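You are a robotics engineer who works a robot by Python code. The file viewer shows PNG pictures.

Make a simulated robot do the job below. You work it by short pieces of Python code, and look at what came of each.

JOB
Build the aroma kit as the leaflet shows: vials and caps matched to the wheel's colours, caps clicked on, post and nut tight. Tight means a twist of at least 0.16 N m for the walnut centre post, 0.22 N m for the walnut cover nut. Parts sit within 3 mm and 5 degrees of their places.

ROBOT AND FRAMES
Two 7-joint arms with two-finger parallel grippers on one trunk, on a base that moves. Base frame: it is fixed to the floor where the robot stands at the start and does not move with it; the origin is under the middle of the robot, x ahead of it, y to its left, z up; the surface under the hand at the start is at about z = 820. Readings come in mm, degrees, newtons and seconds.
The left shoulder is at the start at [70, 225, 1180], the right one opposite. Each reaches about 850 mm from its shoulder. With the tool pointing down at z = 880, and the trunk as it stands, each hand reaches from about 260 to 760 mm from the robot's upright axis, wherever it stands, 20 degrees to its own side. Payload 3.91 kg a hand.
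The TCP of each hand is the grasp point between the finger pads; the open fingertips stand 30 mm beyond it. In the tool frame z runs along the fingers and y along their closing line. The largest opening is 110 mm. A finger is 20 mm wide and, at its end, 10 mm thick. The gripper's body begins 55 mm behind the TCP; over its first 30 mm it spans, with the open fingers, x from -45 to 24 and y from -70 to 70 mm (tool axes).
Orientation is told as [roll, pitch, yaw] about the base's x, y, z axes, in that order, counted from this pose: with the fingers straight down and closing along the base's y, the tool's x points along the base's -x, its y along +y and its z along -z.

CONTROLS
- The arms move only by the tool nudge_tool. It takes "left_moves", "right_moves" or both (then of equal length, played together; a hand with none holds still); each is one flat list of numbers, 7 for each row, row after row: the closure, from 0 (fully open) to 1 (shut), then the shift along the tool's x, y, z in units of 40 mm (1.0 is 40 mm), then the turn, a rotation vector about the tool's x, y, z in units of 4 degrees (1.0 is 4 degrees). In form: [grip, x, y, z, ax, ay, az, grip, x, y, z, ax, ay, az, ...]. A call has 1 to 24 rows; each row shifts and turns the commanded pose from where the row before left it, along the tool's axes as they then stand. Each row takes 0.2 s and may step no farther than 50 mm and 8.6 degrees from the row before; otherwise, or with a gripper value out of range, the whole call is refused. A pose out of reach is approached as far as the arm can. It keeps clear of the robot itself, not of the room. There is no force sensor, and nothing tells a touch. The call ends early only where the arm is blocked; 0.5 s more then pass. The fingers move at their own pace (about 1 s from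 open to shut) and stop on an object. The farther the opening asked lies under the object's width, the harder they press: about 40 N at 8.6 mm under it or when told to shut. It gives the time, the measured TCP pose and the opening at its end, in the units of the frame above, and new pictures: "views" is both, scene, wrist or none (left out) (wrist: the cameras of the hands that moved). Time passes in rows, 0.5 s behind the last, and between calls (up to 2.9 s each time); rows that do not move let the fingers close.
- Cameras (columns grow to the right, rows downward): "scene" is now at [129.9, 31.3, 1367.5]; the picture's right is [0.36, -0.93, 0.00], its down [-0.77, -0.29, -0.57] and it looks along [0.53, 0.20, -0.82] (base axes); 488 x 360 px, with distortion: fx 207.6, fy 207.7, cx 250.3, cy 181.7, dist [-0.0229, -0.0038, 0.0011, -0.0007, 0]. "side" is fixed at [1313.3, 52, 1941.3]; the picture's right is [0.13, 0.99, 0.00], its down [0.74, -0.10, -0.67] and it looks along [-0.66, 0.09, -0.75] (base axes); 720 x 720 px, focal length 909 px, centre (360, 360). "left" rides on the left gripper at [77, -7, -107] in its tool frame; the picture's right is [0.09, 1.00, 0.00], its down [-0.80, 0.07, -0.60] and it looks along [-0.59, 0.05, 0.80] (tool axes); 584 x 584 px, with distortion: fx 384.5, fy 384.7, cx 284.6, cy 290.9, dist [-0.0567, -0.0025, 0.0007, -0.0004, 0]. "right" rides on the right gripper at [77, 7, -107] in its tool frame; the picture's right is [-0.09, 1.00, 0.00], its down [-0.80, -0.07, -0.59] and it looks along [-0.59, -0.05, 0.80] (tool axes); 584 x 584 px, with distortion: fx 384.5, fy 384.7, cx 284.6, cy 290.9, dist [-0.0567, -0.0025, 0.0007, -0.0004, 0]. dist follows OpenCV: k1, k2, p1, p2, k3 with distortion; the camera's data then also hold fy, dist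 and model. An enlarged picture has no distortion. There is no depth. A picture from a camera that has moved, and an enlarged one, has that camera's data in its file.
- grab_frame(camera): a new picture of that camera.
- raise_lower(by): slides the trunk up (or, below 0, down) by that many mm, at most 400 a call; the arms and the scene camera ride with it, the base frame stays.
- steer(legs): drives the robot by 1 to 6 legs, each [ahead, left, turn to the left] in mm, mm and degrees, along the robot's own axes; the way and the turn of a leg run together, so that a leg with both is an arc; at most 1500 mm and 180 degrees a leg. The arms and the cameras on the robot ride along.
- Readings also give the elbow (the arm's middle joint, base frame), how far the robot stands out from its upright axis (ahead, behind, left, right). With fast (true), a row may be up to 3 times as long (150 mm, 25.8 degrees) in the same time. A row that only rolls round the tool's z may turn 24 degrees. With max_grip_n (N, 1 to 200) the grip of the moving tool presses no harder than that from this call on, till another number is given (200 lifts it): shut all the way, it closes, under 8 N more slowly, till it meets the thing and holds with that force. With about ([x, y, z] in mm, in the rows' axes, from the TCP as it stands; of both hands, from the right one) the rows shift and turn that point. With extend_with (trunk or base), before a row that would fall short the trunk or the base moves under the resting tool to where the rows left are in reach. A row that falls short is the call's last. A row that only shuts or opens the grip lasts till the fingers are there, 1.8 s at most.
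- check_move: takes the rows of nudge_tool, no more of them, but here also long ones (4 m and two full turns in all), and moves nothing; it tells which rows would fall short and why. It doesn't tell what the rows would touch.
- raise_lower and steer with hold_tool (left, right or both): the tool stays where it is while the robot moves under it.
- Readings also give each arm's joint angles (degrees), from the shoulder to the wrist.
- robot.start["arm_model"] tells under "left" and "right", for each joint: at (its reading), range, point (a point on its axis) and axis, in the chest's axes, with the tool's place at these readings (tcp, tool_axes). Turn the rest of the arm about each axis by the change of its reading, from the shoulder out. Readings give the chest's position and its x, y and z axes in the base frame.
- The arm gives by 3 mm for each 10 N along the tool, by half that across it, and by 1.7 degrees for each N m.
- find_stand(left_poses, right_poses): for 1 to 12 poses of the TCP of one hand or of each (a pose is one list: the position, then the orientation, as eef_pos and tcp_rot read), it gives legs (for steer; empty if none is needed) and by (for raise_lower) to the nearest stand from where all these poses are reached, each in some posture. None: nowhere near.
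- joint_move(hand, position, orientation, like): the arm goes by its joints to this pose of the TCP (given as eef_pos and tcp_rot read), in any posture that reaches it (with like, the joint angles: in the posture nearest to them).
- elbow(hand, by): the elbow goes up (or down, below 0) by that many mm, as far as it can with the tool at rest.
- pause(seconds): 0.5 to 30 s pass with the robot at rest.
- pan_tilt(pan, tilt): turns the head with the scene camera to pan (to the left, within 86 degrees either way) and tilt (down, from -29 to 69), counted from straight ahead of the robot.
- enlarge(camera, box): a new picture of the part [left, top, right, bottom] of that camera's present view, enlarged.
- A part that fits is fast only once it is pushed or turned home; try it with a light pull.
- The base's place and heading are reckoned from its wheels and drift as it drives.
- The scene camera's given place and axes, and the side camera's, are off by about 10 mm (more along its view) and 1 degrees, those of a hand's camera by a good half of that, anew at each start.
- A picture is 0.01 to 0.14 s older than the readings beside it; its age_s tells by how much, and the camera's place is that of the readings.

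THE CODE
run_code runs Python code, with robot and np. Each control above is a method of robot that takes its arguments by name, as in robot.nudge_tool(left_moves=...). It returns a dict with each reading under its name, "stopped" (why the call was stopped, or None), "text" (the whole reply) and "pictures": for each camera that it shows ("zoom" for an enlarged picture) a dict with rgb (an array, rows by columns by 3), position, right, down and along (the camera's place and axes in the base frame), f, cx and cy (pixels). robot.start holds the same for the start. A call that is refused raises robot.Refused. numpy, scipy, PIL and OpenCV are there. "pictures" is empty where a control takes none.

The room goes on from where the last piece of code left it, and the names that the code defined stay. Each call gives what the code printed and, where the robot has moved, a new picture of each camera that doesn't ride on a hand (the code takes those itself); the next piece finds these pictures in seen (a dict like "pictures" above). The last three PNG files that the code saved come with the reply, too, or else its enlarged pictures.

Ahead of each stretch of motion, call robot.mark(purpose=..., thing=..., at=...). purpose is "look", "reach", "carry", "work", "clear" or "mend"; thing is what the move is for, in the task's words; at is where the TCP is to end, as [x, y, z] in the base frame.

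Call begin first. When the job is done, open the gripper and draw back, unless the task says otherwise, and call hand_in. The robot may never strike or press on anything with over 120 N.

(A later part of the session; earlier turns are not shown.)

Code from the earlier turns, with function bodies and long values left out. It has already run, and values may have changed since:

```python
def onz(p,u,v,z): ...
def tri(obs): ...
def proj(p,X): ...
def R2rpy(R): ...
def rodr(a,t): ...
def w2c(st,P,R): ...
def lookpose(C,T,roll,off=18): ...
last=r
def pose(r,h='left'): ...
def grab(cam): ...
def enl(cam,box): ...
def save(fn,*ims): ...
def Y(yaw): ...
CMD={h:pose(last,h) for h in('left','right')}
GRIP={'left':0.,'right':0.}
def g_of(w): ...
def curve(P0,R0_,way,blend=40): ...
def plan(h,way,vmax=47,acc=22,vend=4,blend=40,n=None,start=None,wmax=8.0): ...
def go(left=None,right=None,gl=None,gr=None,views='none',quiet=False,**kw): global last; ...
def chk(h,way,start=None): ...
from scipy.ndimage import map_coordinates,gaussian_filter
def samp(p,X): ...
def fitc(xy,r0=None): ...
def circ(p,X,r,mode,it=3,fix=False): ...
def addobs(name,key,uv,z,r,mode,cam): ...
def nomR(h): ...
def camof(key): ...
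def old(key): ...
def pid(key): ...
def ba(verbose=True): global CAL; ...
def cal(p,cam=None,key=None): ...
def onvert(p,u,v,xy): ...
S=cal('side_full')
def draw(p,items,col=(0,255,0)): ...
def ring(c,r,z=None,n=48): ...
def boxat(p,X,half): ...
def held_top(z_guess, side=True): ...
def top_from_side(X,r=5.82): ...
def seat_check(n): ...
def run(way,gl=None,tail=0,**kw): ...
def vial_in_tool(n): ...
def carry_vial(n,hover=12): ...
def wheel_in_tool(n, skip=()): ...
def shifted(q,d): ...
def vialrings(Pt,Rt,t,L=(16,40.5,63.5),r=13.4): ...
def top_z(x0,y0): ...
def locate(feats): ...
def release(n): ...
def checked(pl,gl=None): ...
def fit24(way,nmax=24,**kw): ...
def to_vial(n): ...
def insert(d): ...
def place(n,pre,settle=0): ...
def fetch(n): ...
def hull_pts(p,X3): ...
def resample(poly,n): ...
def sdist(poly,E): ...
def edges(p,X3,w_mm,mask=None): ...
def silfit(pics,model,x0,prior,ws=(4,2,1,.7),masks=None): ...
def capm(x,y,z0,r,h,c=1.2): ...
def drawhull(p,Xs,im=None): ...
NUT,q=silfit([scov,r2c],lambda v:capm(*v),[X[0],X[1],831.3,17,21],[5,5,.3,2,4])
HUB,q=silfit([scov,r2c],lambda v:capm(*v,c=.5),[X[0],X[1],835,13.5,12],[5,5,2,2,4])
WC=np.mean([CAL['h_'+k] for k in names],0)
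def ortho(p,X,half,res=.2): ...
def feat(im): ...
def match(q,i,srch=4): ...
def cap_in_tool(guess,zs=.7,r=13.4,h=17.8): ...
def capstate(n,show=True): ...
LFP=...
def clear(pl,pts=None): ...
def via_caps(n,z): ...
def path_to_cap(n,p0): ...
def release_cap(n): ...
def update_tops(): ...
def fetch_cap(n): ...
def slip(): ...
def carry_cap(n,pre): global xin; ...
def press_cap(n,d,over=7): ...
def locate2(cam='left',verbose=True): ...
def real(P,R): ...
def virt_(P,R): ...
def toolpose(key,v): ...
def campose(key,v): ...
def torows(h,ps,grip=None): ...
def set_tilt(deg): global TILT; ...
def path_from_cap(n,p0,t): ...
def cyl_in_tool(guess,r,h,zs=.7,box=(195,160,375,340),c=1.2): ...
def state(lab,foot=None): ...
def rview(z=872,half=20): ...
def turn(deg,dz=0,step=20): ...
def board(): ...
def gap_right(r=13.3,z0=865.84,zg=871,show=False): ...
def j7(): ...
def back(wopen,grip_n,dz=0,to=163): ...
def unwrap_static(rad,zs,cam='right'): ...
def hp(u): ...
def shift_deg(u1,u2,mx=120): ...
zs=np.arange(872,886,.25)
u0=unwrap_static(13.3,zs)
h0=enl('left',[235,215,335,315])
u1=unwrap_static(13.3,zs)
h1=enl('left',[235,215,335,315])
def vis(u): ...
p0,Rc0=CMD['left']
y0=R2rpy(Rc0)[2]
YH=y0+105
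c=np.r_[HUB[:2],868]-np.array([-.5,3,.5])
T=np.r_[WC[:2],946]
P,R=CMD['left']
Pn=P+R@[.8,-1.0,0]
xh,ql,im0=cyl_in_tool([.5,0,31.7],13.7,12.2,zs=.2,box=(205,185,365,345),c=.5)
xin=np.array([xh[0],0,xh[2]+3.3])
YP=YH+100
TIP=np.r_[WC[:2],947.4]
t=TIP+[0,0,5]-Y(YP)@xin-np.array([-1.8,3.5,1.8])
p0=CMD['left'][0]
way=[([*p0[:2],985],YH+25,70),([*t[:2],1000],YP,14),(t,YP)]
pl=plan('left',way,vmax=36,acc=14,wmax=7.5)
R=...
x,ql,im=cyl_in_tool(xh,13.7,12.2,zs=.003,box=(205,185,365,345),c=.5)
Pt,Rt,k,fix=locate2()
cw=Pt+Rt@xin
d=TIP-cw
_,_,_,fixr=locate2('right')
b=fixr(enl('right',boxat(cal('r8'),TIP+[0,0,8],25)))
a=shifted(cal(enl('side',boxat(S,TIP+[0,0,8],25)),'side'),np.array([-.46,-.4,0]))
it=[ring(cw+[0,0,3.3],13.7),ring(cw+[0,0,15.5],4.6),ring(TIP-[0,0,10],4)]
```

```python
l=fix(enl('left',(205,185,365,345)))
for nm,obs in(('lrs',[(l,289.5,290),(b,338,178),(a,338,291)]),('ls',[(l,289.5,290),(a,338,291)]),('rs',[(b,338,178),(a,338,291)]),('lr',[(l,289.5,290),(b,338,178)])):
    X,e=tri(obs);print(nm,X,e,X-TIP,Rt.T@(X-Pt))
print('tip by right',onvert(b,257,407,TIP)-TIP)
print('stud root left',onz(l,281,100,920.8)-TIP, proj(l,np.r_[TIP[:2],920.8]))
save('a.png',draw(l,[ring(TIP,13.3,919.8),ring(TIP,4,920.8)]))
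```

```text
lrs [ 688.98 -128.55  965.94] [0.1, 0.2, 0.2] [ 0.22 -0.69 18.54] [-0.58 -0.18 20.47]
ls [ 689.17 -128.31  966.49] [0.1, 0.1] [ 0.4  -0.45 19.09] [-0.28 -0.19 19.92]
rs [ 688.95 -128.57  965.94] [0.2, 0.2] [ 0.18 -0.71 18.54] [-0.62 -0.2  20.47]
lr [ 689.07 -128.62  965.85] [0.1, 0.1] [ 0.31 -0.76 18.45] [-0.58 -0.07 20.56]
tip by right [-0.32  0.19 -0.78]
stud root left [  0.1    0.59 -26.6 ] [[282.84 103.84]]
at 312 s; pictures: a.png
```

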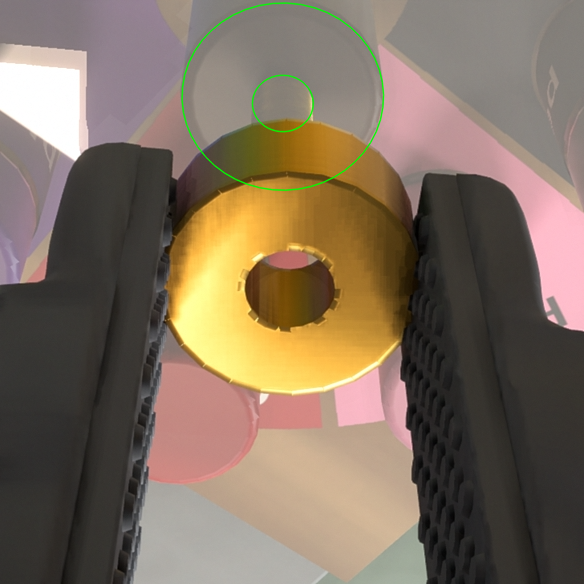

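```python
xin=np.array([-.55,-.15,36.0]);p=CMD['left'][0]+[-.3,.75,0];Rc=CMD['left'][1]
r=go(left=[(p+[0,0,dz],Rc) for dz in(-1,-3,-5.5,-8.5)])
Pt,Rt=state('entering');e=Pt-CMD['left'][0]
if e[2]<4:
    r=go(left=[(p+[0,0,dz],Rc) for dz in(-12,-17,-22,-27,-30,-31.5)])
    state('down')
x,ql,im=cyl_in_tool(xh,13.7,12.2,zs=.003,box=(205,185,365,345),c=.5);print(x,ql)
save('a.png',im,enl('right',boxat(cal('r8'),TIP-[0,0,22],45)))
```

```text
left t 314.0 cmd [ 690.2 -130.7  976.4] err [-1.5  2.4  2.3] [ 0.1 -0.3 -0.3] w 25.2 q [  93   30 -113   70  -70    9   28] chest z 1333.6
entering foot [-0.48 -0.57 76.37] err [-1.72  2.47  1.78] yaw -129.84 lag -0.34 tilt [0.23 0.51] 9
left t 315.3 cmd [ 690.2 -130.7  953.4] err [-1.5  1.5  2.9] [ 0.1 -0.3 -0.3] w 25.2 q [  90   29 -114   68  -68    8   27] chest z 1333.6
down foot [-0.36 -0.3  54.78] err [-1.52  2.8   3.19] yaw -129.86 lag -0.36 tilt [0.19 0.36] 8
[ 0.22 -0.27 31.03] 0.85
at 315 s; pictures: scene, side, a.png
```

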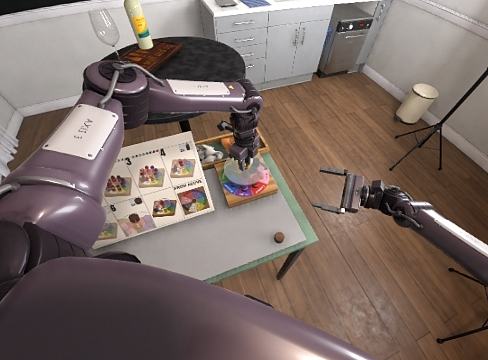

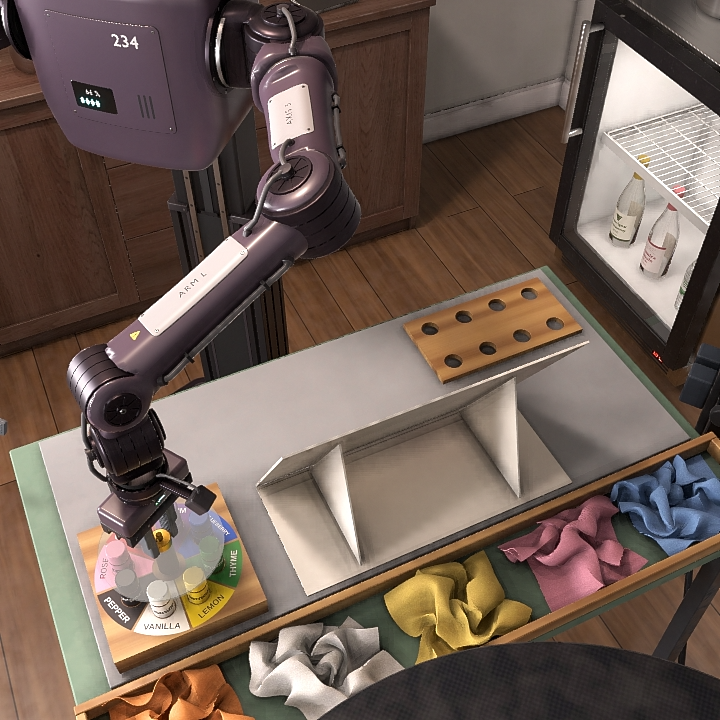

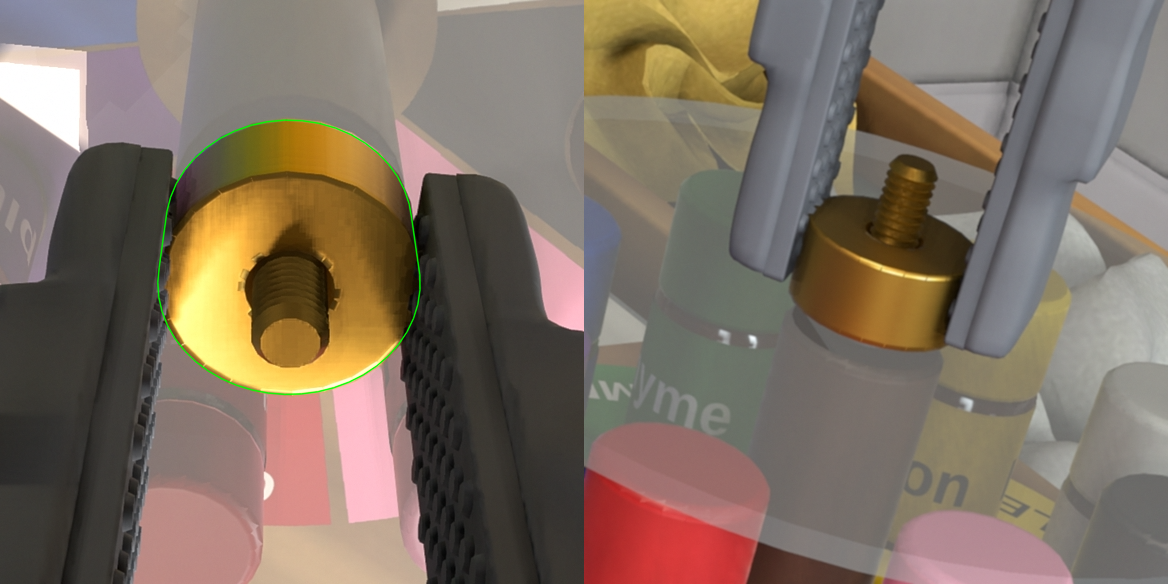

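```python
zz=cal(enl('side',boxat(S,np.r_[NUT[:2],850],60)),'side')
th=np.radians(np.arange(0,360,1.));rs=np.arange(13,19,.05)
zt=852.6;X=np.array([NUT[0],NUT[1],zt])+np.stack([np.cos(th),np.sin(th),0*th],1)[:,None]*rs[None,:,None]
C=gaussian_filter(np.sqrt(samp(zz,X)),(1,2,0));g=np.linalg.norm(np.gradient(C,axis=1),axis=2);re=rs[g.argmax(1)]
m=(np.degrees(th)>120)&(np.degrees(th)<240);rr=re[m]-np.polyval(np.polyfit(th[m],re[m],2),th[m])
ph=np.degrees(np.angle((rr*np.exp(12j*th[m])).sum()))/12;print('corner phase',ph,re[m].max(),re[m].min())
YN=ph+15-90;YN=YN+30*np.round((-55-YN)/30);print(YN)
robot.mark(purpose='clear',thing='the clear cover',at=[689,-128,995])
r=go(left=[CMD['left']],gl=g_of(38),quiet=True)
p0,Rc0=CMD['left'];y0=R2rpy(Rc0)[2]
c=np.r_[NUT[:2],866]-np.array([-1,2.5,.8])
way=[([*p0[:2],997],y0+6,14),([560,-182,990],(y0+YN)/2,60),([*c[:2],925],YN,30),(c,YN)]
pl=plan('left',way);print(len(pl),clear(pl))
robot.mark(purpose='reach',thing='the walnut cover nut',at=[437,-234,866])
r=checked(pl,[g_of(38 if i<2 else 48) for i in range(len(pl))])
x,ql,im=cyl_in_tool([0,0,34],16.5,21.6,box=(195,180,375,360));print(x,ql)
_,_,_,fixr=locate2('right');b=fixr(enl('right',boxat(cal('r8'),TIP-[0,0,15],30)));a=shifted(cal(enl('side',boxat(S,TIP-[0,0,15],25)),'side'),np.array([-.46,-.4,0]))
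it=[ring(TIP,3),ring(TIP,13.7,936)]
save('a.png',im,draw(b,it),draw(a,it)[100:684])
```

```text
corner phase -7.16184279996835 18.850000000000083 13.250000000000004
-52.161842799968355
13 [124.  97. 163.  71. 114.]
left t 319.5 cmd [ 438.2 -236.1  865.2] err [-2.5  1.9  2.5] [ 0.1 -0.2  0.1] w 48.4 q [  73   13 -109   88  -66  -16  138] chest z 1338.0
[-0.08  1.49 34.77] 0.87
  located from 6 shift [-0.25 -0.2  -1.75 -0.01 -0.05  0.05] res 0.16
at 319 s; pictures: scene, side, a.png
```

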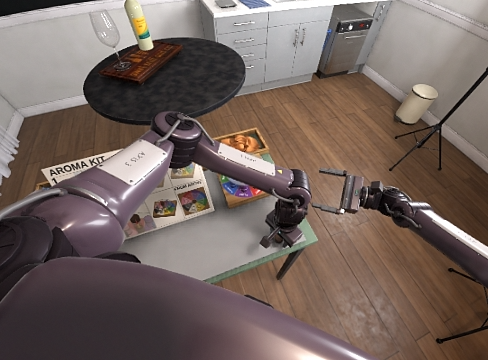

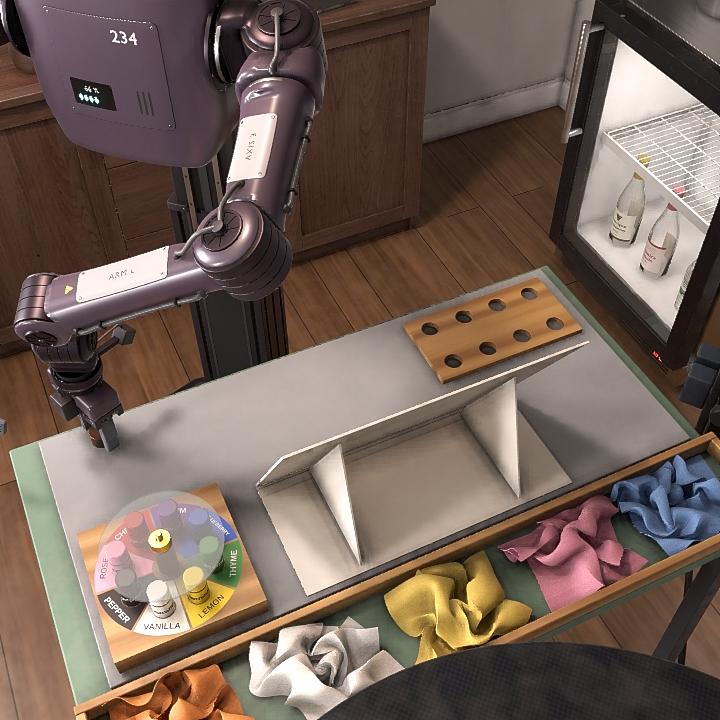

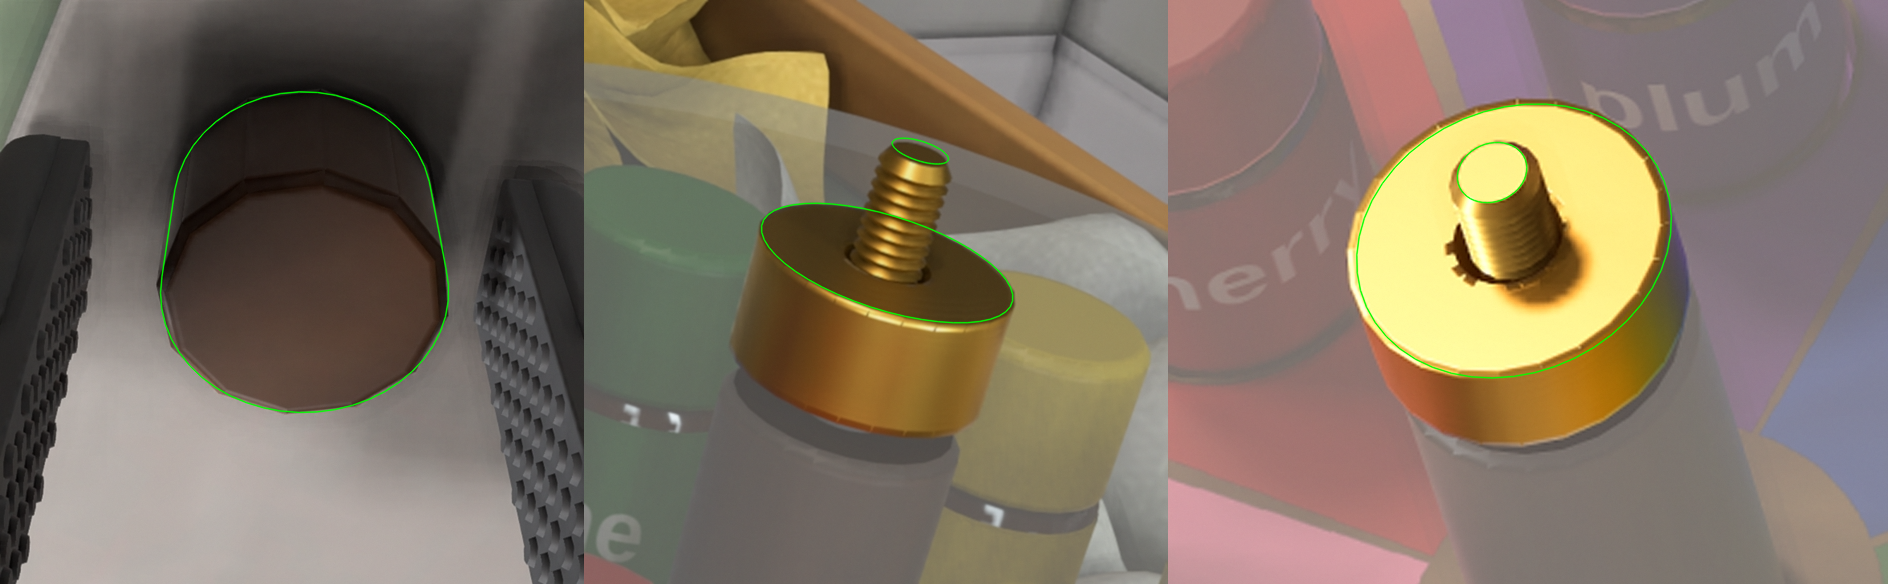

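```python
robot.mark(purpose='carry',thing='the walnut cover nut',at=[689,-128,976])
P,R=CMD['left'];Pn=P+R@[0,1.4,0];Rn=R@rodr([0,0,1],np.radians(-13))
r=go(left=[((P+Pn)/2,R@rodr([0,0,1],np.radians(-6.5))),(Pn,Rn),(Pn,Rn)],gl=[g_of(43),g_of(39),1.0],max_grip_n=30)
xn,ql,im0=cyl_in_tool([0,0,34.7],16.5,21.6,zs=.2,box=(195,180,375,360));print(xn,ql)
xin=np.array([xn[0],0,xn[2]]);YS=0
t=TIP+[0,0,5]-Y(YS)@xin-np.array([-1.8,3.3,1.8]);p0=CMD['left'][0];y0=R2rpy(CMD['left'][1])[2]
way=[([*p0[:2],985],y0+4,70),([*t[:2],1000],YS,14),(t,YS)]
pl=plan('left',way,vmax=42,acc=18);print(len(pl),clear(pl))
for p,R in pl:
    dd=np.linalg.norm(p[:2]-WC[:2]);zu=p[2]-xin[2]
    assert (dd>120 or zu>935) and (dd>35 or zu>949),(p,dd,zu)
r=checked(pl)
x,ql,im=cyl_in_tool(xn,16.5,21.6,zs=.003,box=(195,180,375,360));print(x,ql)
Pt,Rt,k,fix=locate2();cw=Pt+Rt@xin;d=TIP-cw;print('nut to stud tip',d,Pt-CMD['left'][0],R2rpy(Rt))
_,_,_,fixr=locate2('right')
b=fixr(enl('right',boxat(cal('r8'),TIP+[0,0,10],25)));a=shifted(cal(enl('side',boxat(S,TIP+[0,0,10],25)),'side'),np.array([-.46,-.4,0]))
l=fix(enl('left',(195,180,375,360)))
xf,q=silfit([l,b,a],lambda v:capm(v[0],v[1],v[2],16.5,21.6),cw,[2,2,2],ws=(2,1,.7));print('three-view',TIP-xf,q,Rt.T@(xf-Pt))
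save('a.png',drawhull(l,[capm(*xf,16.5,21.6)]),drawhull(b,[capm(*xf,16.5,21.6)],draw(b,[ring(TIP,3),ring(TIP,13.7,936)])),drawhull(a,[capm(*xf,16.5,21.6)])[100:684])
```

```text
left t 321.0 cmd [ 439.3 -235.2  865.2] err [-1.5  1.   1.4] [0.  0.  0.1] w 32.8 q [  72   13 -107   87  -67  -17  149] chest z 1339.8
[-0.42 -0.15 34.72] 0.86
11 [123.  94. 148. 144. 117.]
left t 323.8 cmd [ 690.1 -131.2  985.3] err [-1.5  2.5  2. ] [-0.1 -0.3 -0.4] w 32.8 q [  89   31 -106   69  -74    5  154] chest z 1342.0
[-0.32 -0.18 34.72] 0.9
  located from 10 shift [ 0.67 -0.31 -0.48 -0.04  0.02 -0.08] res 0.13
nut to stud tip [ 0.07 -0.15 -5.6 ] [-1.93  3.6   2.4 ] [-0.25 -0.1  -0.43]
  located from 6 shift [-0.29 -0.26 -1.76  0.   -0.05  0.06] res 0.13
three-view [-0.49 -0.02 -4.64] 0.5611111111111111 [-0.98 -0.12 35.69]
at 324 s; pictures: scene, side, a.png
```

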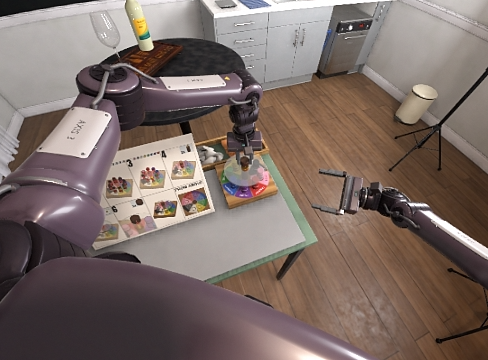

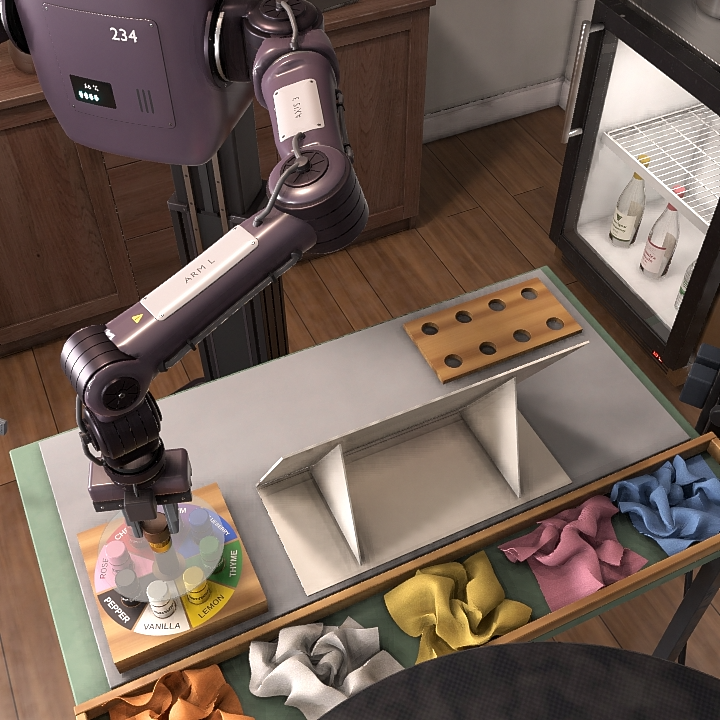

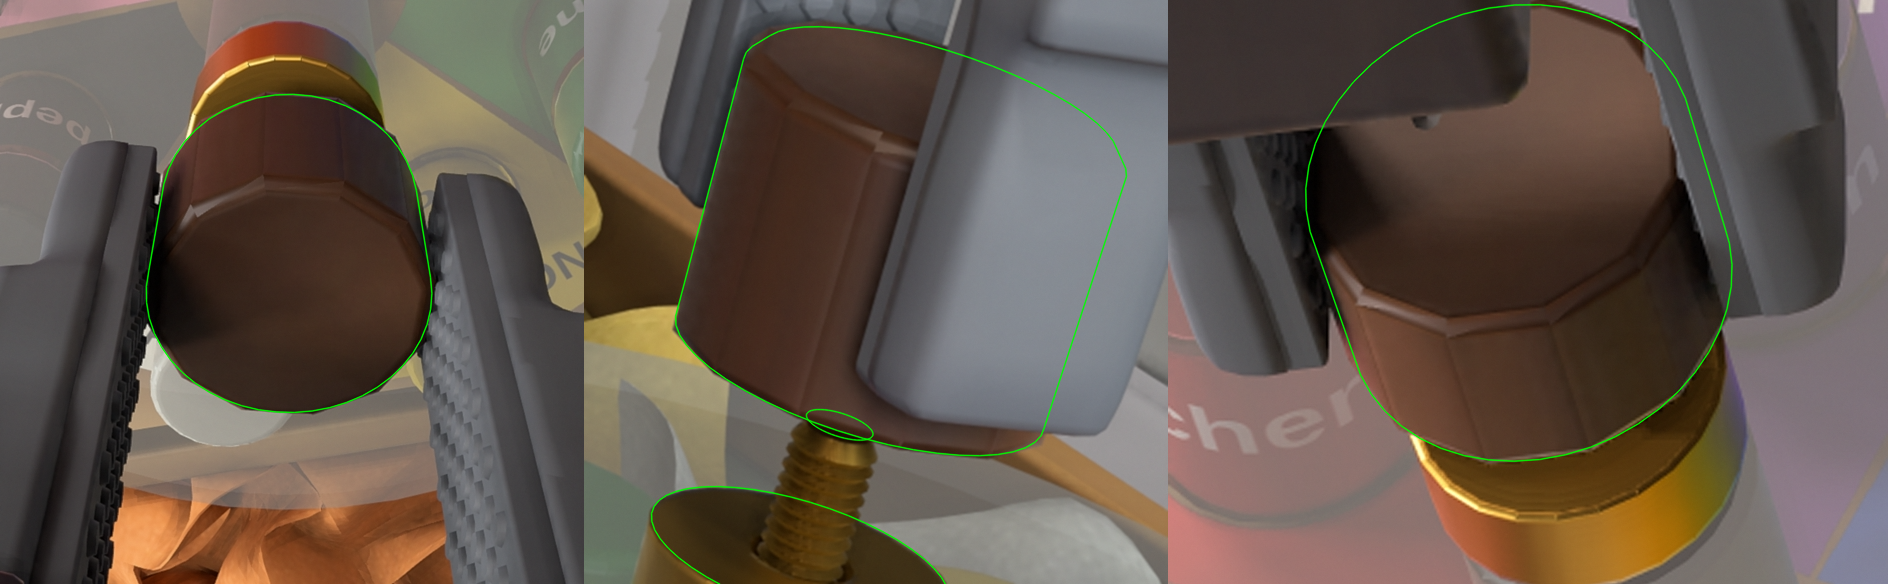

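```python
xin=np.array([-.85,-.1,35.6]);p=CMD['left'][0]+[-.4,0,0];Rc=CMD['left'][1]
r=go(left=[(p+[0,0,dz],Rc) for dz in(-2,-4.5,-7,-10,-12.3)])
def state(lab):
    Pt,Rt,k,fix=locate2(verbose=False);f=Pt+Rt@xin;yaw=R2rpy(Rt)[2];cy=R2rpy(CMD['left'][1])[2];lag=(yaw-cy+180)%360-180
    print(lab,'nut foot over hub',f-np.r_[WC[:2],936],'err',Pt-CMD['left'][0],'yaw',round(yaw,2),'lag',round(lag,2),'tilt',R2rpy(Rt)[:2],k)
    return Pt,Rt,lag
def turn_about(deg,a,step=23.5,grip_n=None):
    global last
    P,R=CMD['left'];a=np.array([a[0],a[1],0.]);n=int(np.ceil(abs(deg)/step))
    rows=[GRIP['left'],0,0,0,0,0,deg/n/4]*n;kw=dict(about=[float(v) for v in a])
    if grip_n: kw['max_grip_n']=grip_n
    r=robot.nudge_tool(left_moves=rows,**kw);last=r;Rn=R@rodr([0,0,1],np.radians(deg));CMD['left']=(P+R@a-Rn@a,Rn)
    print('t',r['t'],'err',(pose(r)[0]-CMD['left'][0]).round(1),'w',r['left_width'],np.round(r['left_joint angles']),r['stopped'])
    assert not r['stopped'];return r
def nview(): return enl('right',boxat(cal('r8'),np.r_[WC[:2],941],25))
Pt,Rt,lag=state('on stud');v0=nview()
f=Pt+Rt@xin
if f[2]<945 and (Pt-CMD['left'][0])[2]>3:
    robot.mark(purpose='work',thing='screw the walnut cover nut on',at=[689,-128,972])
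    turn_about(150,xin);state(150);board();v1=nview()
    save('a.png',v0,v1)
else: save('a.png',v0)
```

```text
left t 325.2 cmd [ 689.7 -131.2  973. ] err [-1.9  2.2  3.2] [-0.  -0.2 -0.4] w 32.8 q [  88   30 -106   67  -73    4  154] chest z 1342.4
on stud nut foot over hub [-0.37 -0.2   5.4 ] err [-2.33  3.22  3.97] yaw -0.44 lag -0.44 tilt [-0.02 -0.21] 10
t 327.0 err [-2.5  2.5  3.5] w 32.8 [  99.   26. -126.   72.  -61.   17.   13.] None
150 nut foot over hub [-0.05  0.3   4.68] err [-1.99  3.67  3.26] yaw -150.1 lag -0.1 tilt [0.05 0.19] 10
  board shift [-0.43 -0.46  0.02] 15
at 327 s; pictures: scene, side, a.png
```

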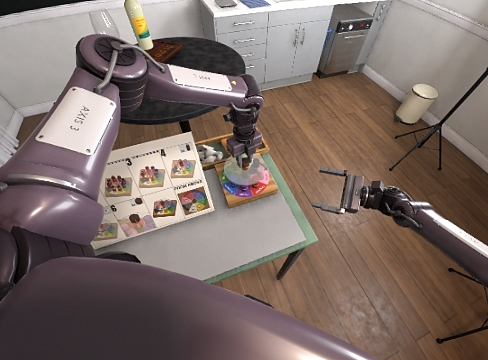

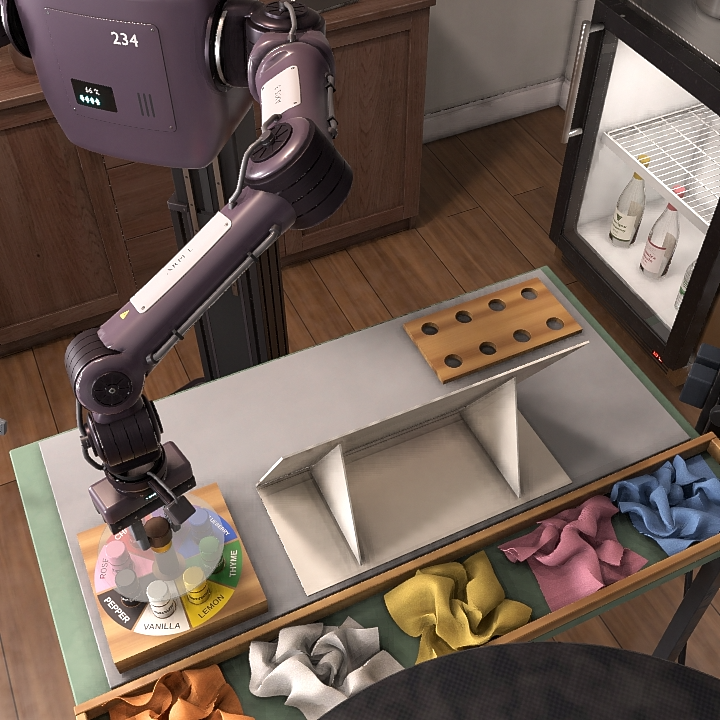

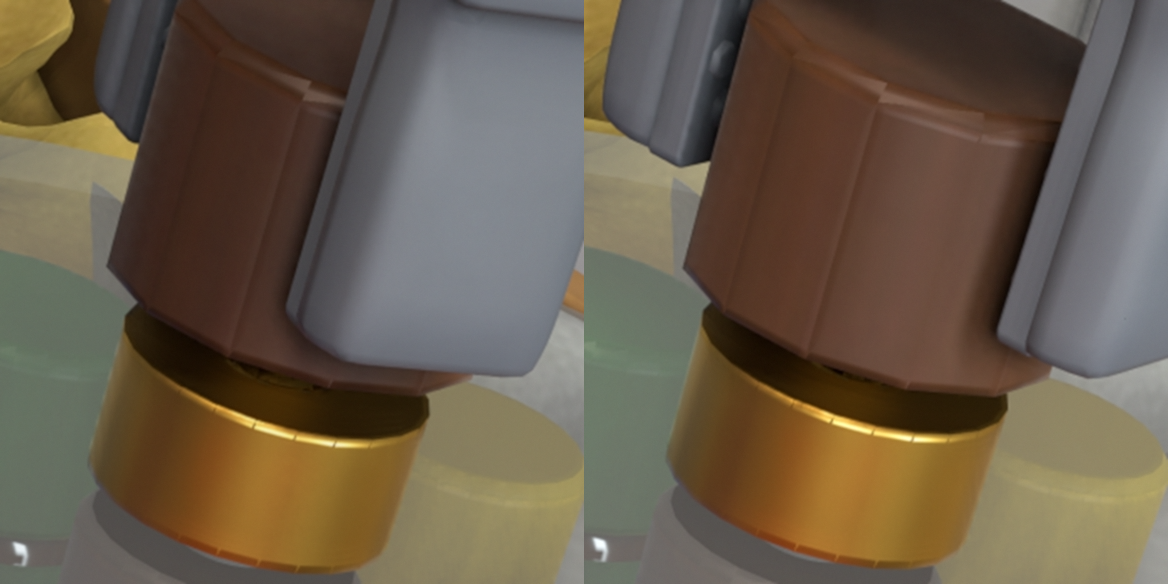

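```python
def back_about(deg,a,wopen,grip_n):
    global last
    P,R=CMD['left'];a=np.array([a[0],a[1],0.]);n=int(np.ceil(deg/23.7));g=g_of(wopen)
    rows=[g,0,0,0,0,0,0]+[g,0,0,0,0,0,-deg/n/4]*n+[1.0,0,0,0,0,0,0]
    r=robot.nudge_tool(left_moves=rows,about=[float(v) for v in a],max_grip_n=grip_n);last=r;Rn=R@rodr([0,0,1],np.radians(-deg));CMD['left']=(P+R@a-Rn@a,Rn);GRIP['left']=1.0
    print('back t',r['t'],'err',(pose(r)[0]-CMD['left'][0]).round(1),'w',r['left_width'],np.round(r['left_joint angles']),r['stopped'])
    assert not r['stopped'];return r
turn_about(180,xin,23.7);TOT=330;state(TOT);V=[nview()]
for i in range(2):
    back_about(330,xin,41,14);state('regrip')
    turn_about(330,xin,23.7);TOT+=330;Pt,Rt,lag=state(TOT);b=board();V.append(nview())
    assert abs(b[2])<1
save('a.png',*V)
```

```text
t 329.0 err [-2.7  3.1  2.5] w 32.8 [ 102.   24. -135.   73.  -54.   21. -162.] None
330 nut foot over hub [-0.06 -0.37  3.83] err [-1.72  3.19  2.41] yaw 29.79 lag -0.21 tilt [-0.1   0.36] 9
back t 333.9 err [-2.3  3.1  2.3] w 32.9 [  85.   30. -102.   66.  -75.    2.  152.] None
regrip nut foot over hub [ 0.27 -0.29  3.98] err [-1.5   3.13  2.56] yaw -0.07 lag -0.07 tilt [-0.02  0.08] 10
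t 337.1 err [-1.3  3.   2. ] w 32.9 [ 102.   24. -134.   73.  -54.   21. -163.] None
660 nut foot over hub [ 0.34 -0.05  2.62] err [-1.47  3.4   1.19] yaw 29.67 lag -0.33 tilt [-0.06  0.07] 9
  board shift [-0.43 -0.5   0.03] 15
back t 342.3 err [-1.8  3.1  1.5] w 33.5 [  86.   30. -102.   66.  -75.    2.  152.] None
regrip nut foot over hub [ 0.4  -0.14  3.72] err [-1.39  3.22  2.3 ] yaw -0.14 lag -0.14 tilt [0.07 0.06] 10
t 345.6 err [-1.1  1.7  1.1] w 33.5 [ 101.   24. -133.   73.  -55.   20. -163.] None
990 nut foot over hub [0.39 0.01 2.67] err [-1.4   3.56  1.24] yaw 29.67 lag -0.33 tilt [-0.18  0.17] 9
  board shift [-0.41 -0.52  0.03] 15
at 346 s; pictures: scene, side, a.png
```

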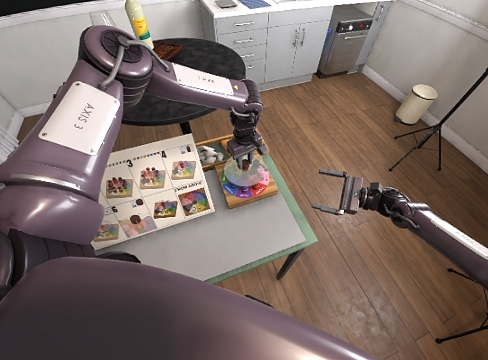

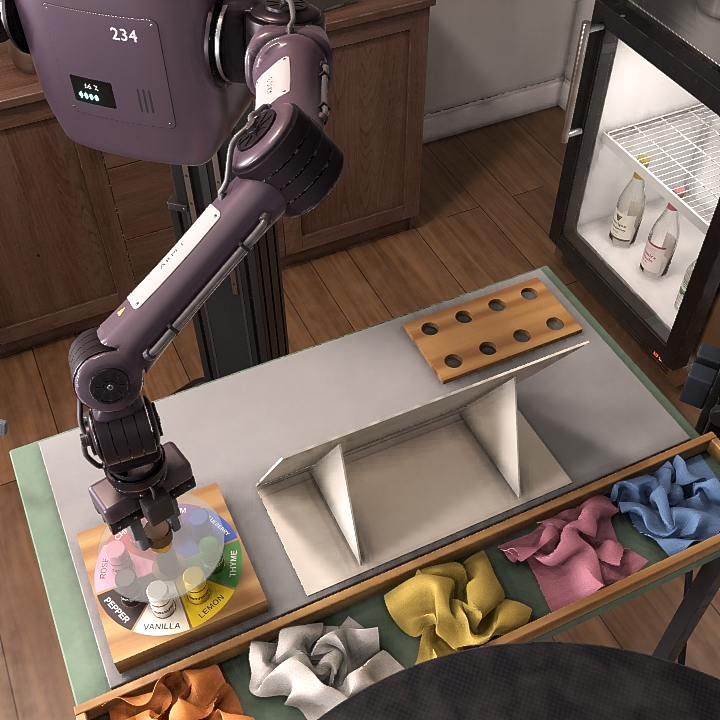

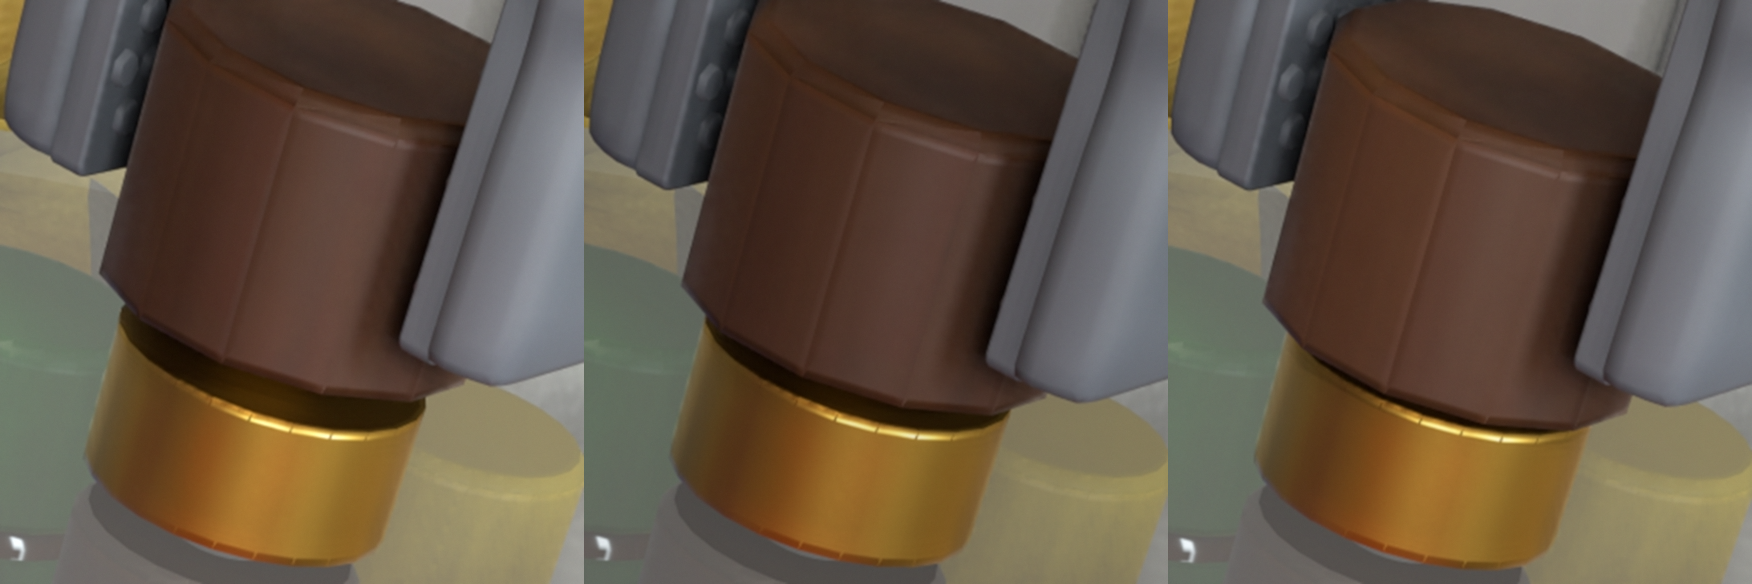

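```python
def nut_phase():
    # angle of the nut's corners about its axis, in tool axes (mod 30), and the picture
    p=enl('left',(215,190,355,330));return p
back_about(330,xin,41,14)
turn_about(330,xin,23.7);TOT+=330;Pt,Rt,lag=state(TOT);b=board();V=[nview()];H=[nut_phase()]
assert abs(b[2])<1 and lag<.05
back_about(330,xin,41,14);Pt,Rt,lag0=state('regrip');H.append(nut_phase())
for a in(90,45,45,45,45):
    turn_about(a,xin,22.5);TOT+=a;Pt,Rt,lag=state(TOT);b=board()
    if abs(b[2])>.4 or lag>.12: break
V.append(nview());H.append(nut_phase())
save('a.png',*V);save('b.png',*H)
```

```text
back t 350.6 err [-1.3  2.4  3.1] w 32.9 [  87.   30. -105.   67.  -74.    4.  153.] None
t 353.8 err [-1.9  2.3  2.5] w 32.9 [ 102.   24. -134.   73.  -54.   21. -163.] None
1320 nut foot over hub [0.35 0.05 2.71] err [-1.43  3.53  1.29] yaw 29.48 lag -0.52 tilt [-0.06  0.13] 9
  board shift [-0.41 -0.56  0.03] 15
back t 358.9 err [-0.   2.2  2.3] w 32.9 [  86.   30. -102.   66.  -75.    2.  152.] None
regrip nut foot over hub [ 0.33 -0.2   3.74] err [-1.49  3.21  2.31] yaw -0.27 lag -0.27 tilt [-0.02  0.02] 10
t 360.2 err [-1.5  1.2  2.1] w 32.9 [  94.   28. -118.   69.  -66.   12.   68.] None
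1410 nut foot over hub [-0.08 -0.44  3.3 ] err [-1.85  2.81  1.88] yaw -90.41 lag -0.41 tilt [-0.07  0.24] 8
  board shift [-0.42 -0.56  0.02] 14
t 360.9 err [-2.4  1.1  2. ] w 33.1 [  98.   26. -126.   71.  -61.   16.   28.] None
1455 nut foot over hub [-0.65 -0.64  3.34] err [-2.63  2.68  1.92] yaw -134.82 lag 0.18 tilt [0.07 0.26] 9
  board shift [-0.4  -0.57  0.03] 15
at 361 s; pictures: scene, side, a.png, b.png
```

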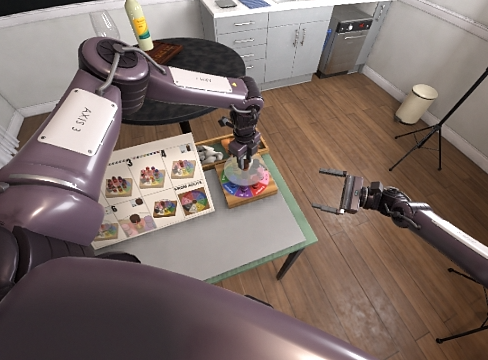

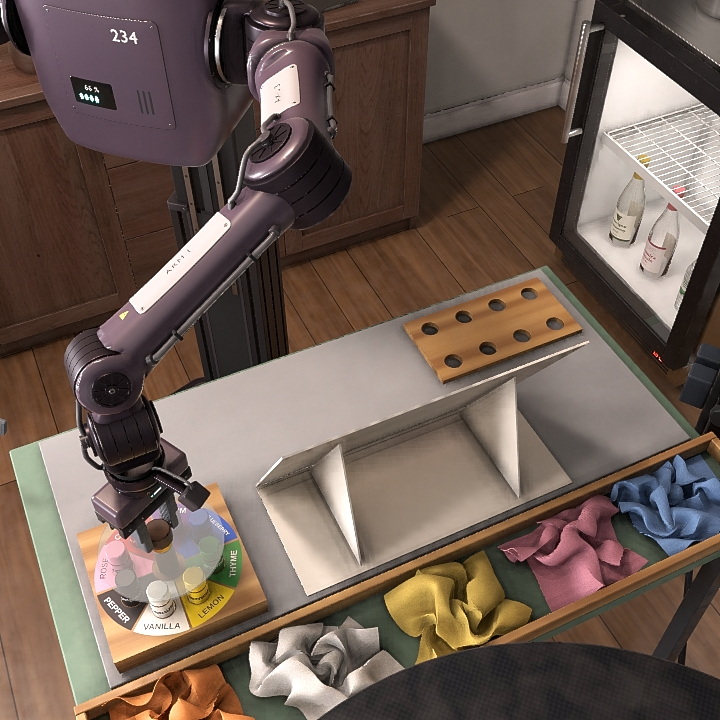

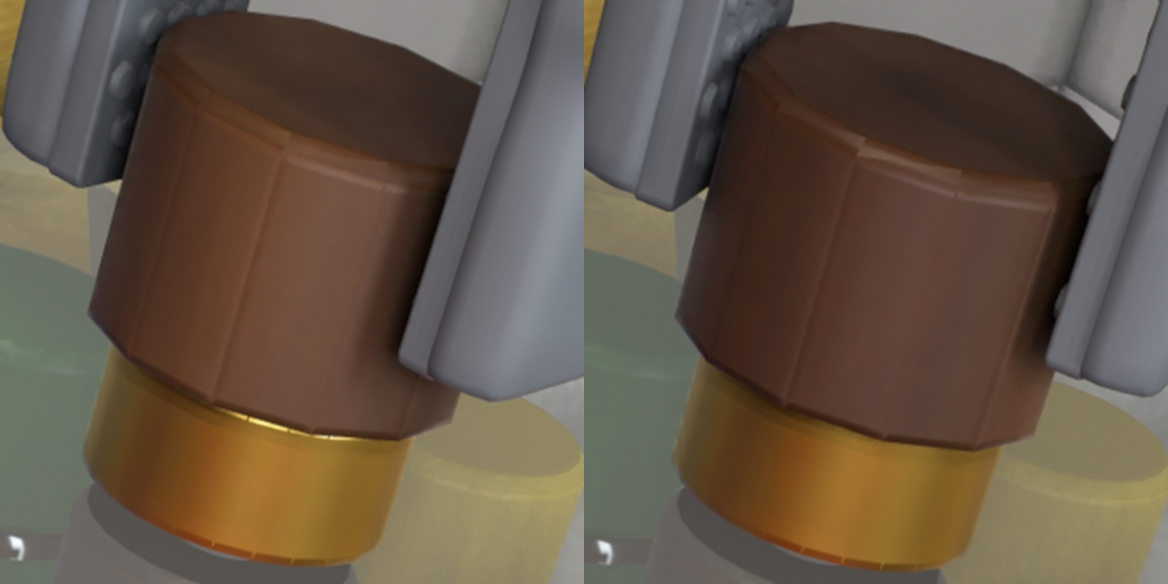

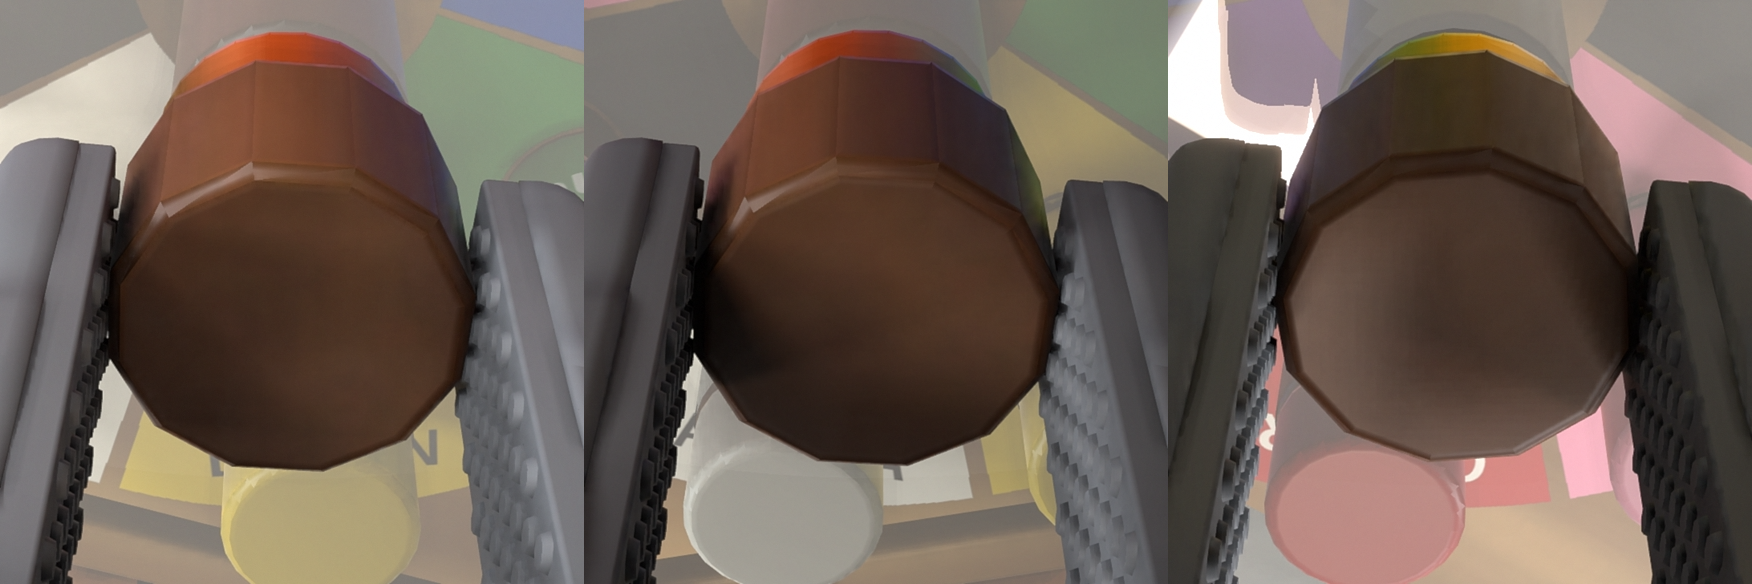

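```python
robot.mark(purpose='work',thing='tighten the walnut cover nut',at=[689,-128,975])
v0=nview();P,R=CMD['left']
r=go(left=[(P,R)]+[(P,R@rodr([0,0,1],np.radians(a))) for a in(4,8,12,15)],gl=1.0,max_grip_n=30)
Pt,Rt,lag=state('tight');board()
save('a.png',v0,nview(),nut_phase())
```

```text
left t 362.4 cmd [ 691.3 -130.7  973. ] err [-1.6  1.8  2. ] [ 0.1 -0.   0.1] w 32.3 q [  96   27 -123   70  -62   15   11] chest z 1342.3
tight nut foot over hub [-0.22  0.11  3.2 ] err [-2.11  3.23  1.78] yaw -149.92 lag 0.08 tilt [0.03 0.3 ] 10
  board shift [-0.38 -0.57  0.02] 15
at 362 s; pictures: scene, side, a.png
```

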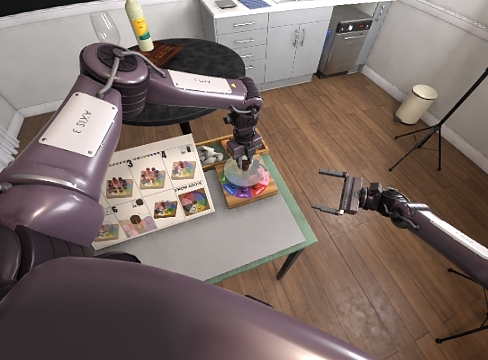

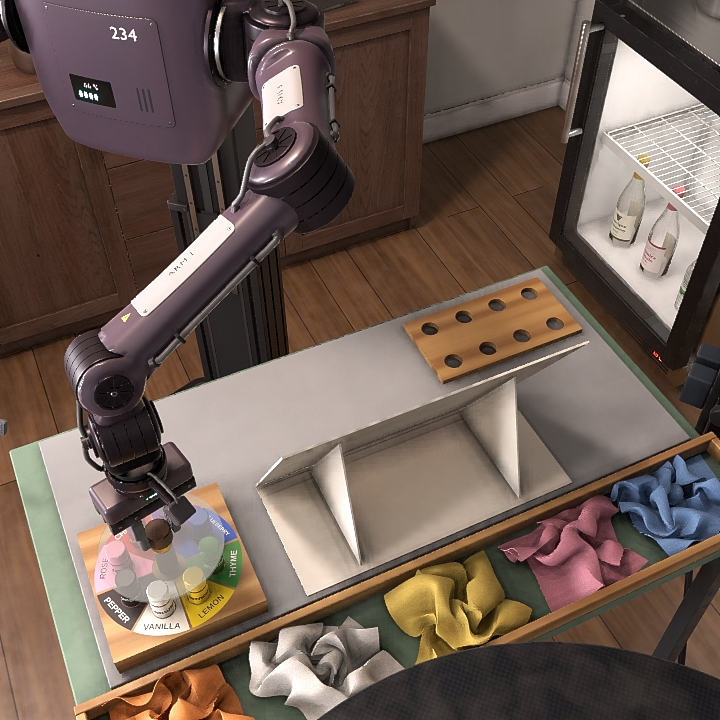

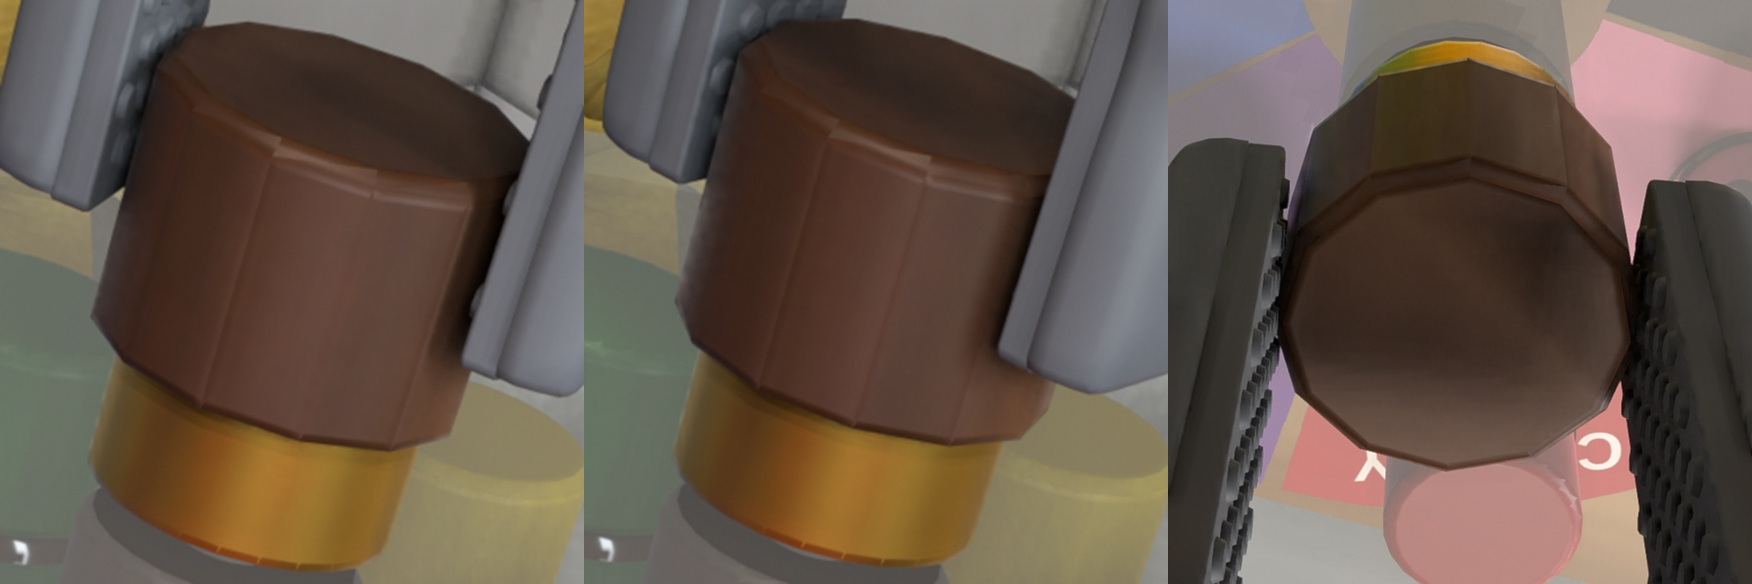

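```python
v0=nview();P,R=CMD['left']
r=go(left=[(P,R)]+[(P,R@rodr([0,0,1],np.radians(a))) for a in(4,8,12,16,19)],gl=1.0,max_grip_n=200)
Pt,Rt,lag=state('tight');board()
save('a.png',v0,nview(),nut_phase())
```

```text
left t 364.0 cmd [ 691.3 -130.7  973. ] err [-1.   2.6  2.3] [ 0.1 -0.3  0.8] w 32.7 q [  96   27 -124   70  -62   15   -7] chest z 1341.9
tight nut foot over hub [0.6  0.34 3.45] err [-1.22  3.23  2.03] yaw -168.2 lag 0.8 tilt [-0.03  0.28] 9
  board shift [-0.37 -0.58  0.02] 15
at 364 s; pictures: scene, side, a.png
```

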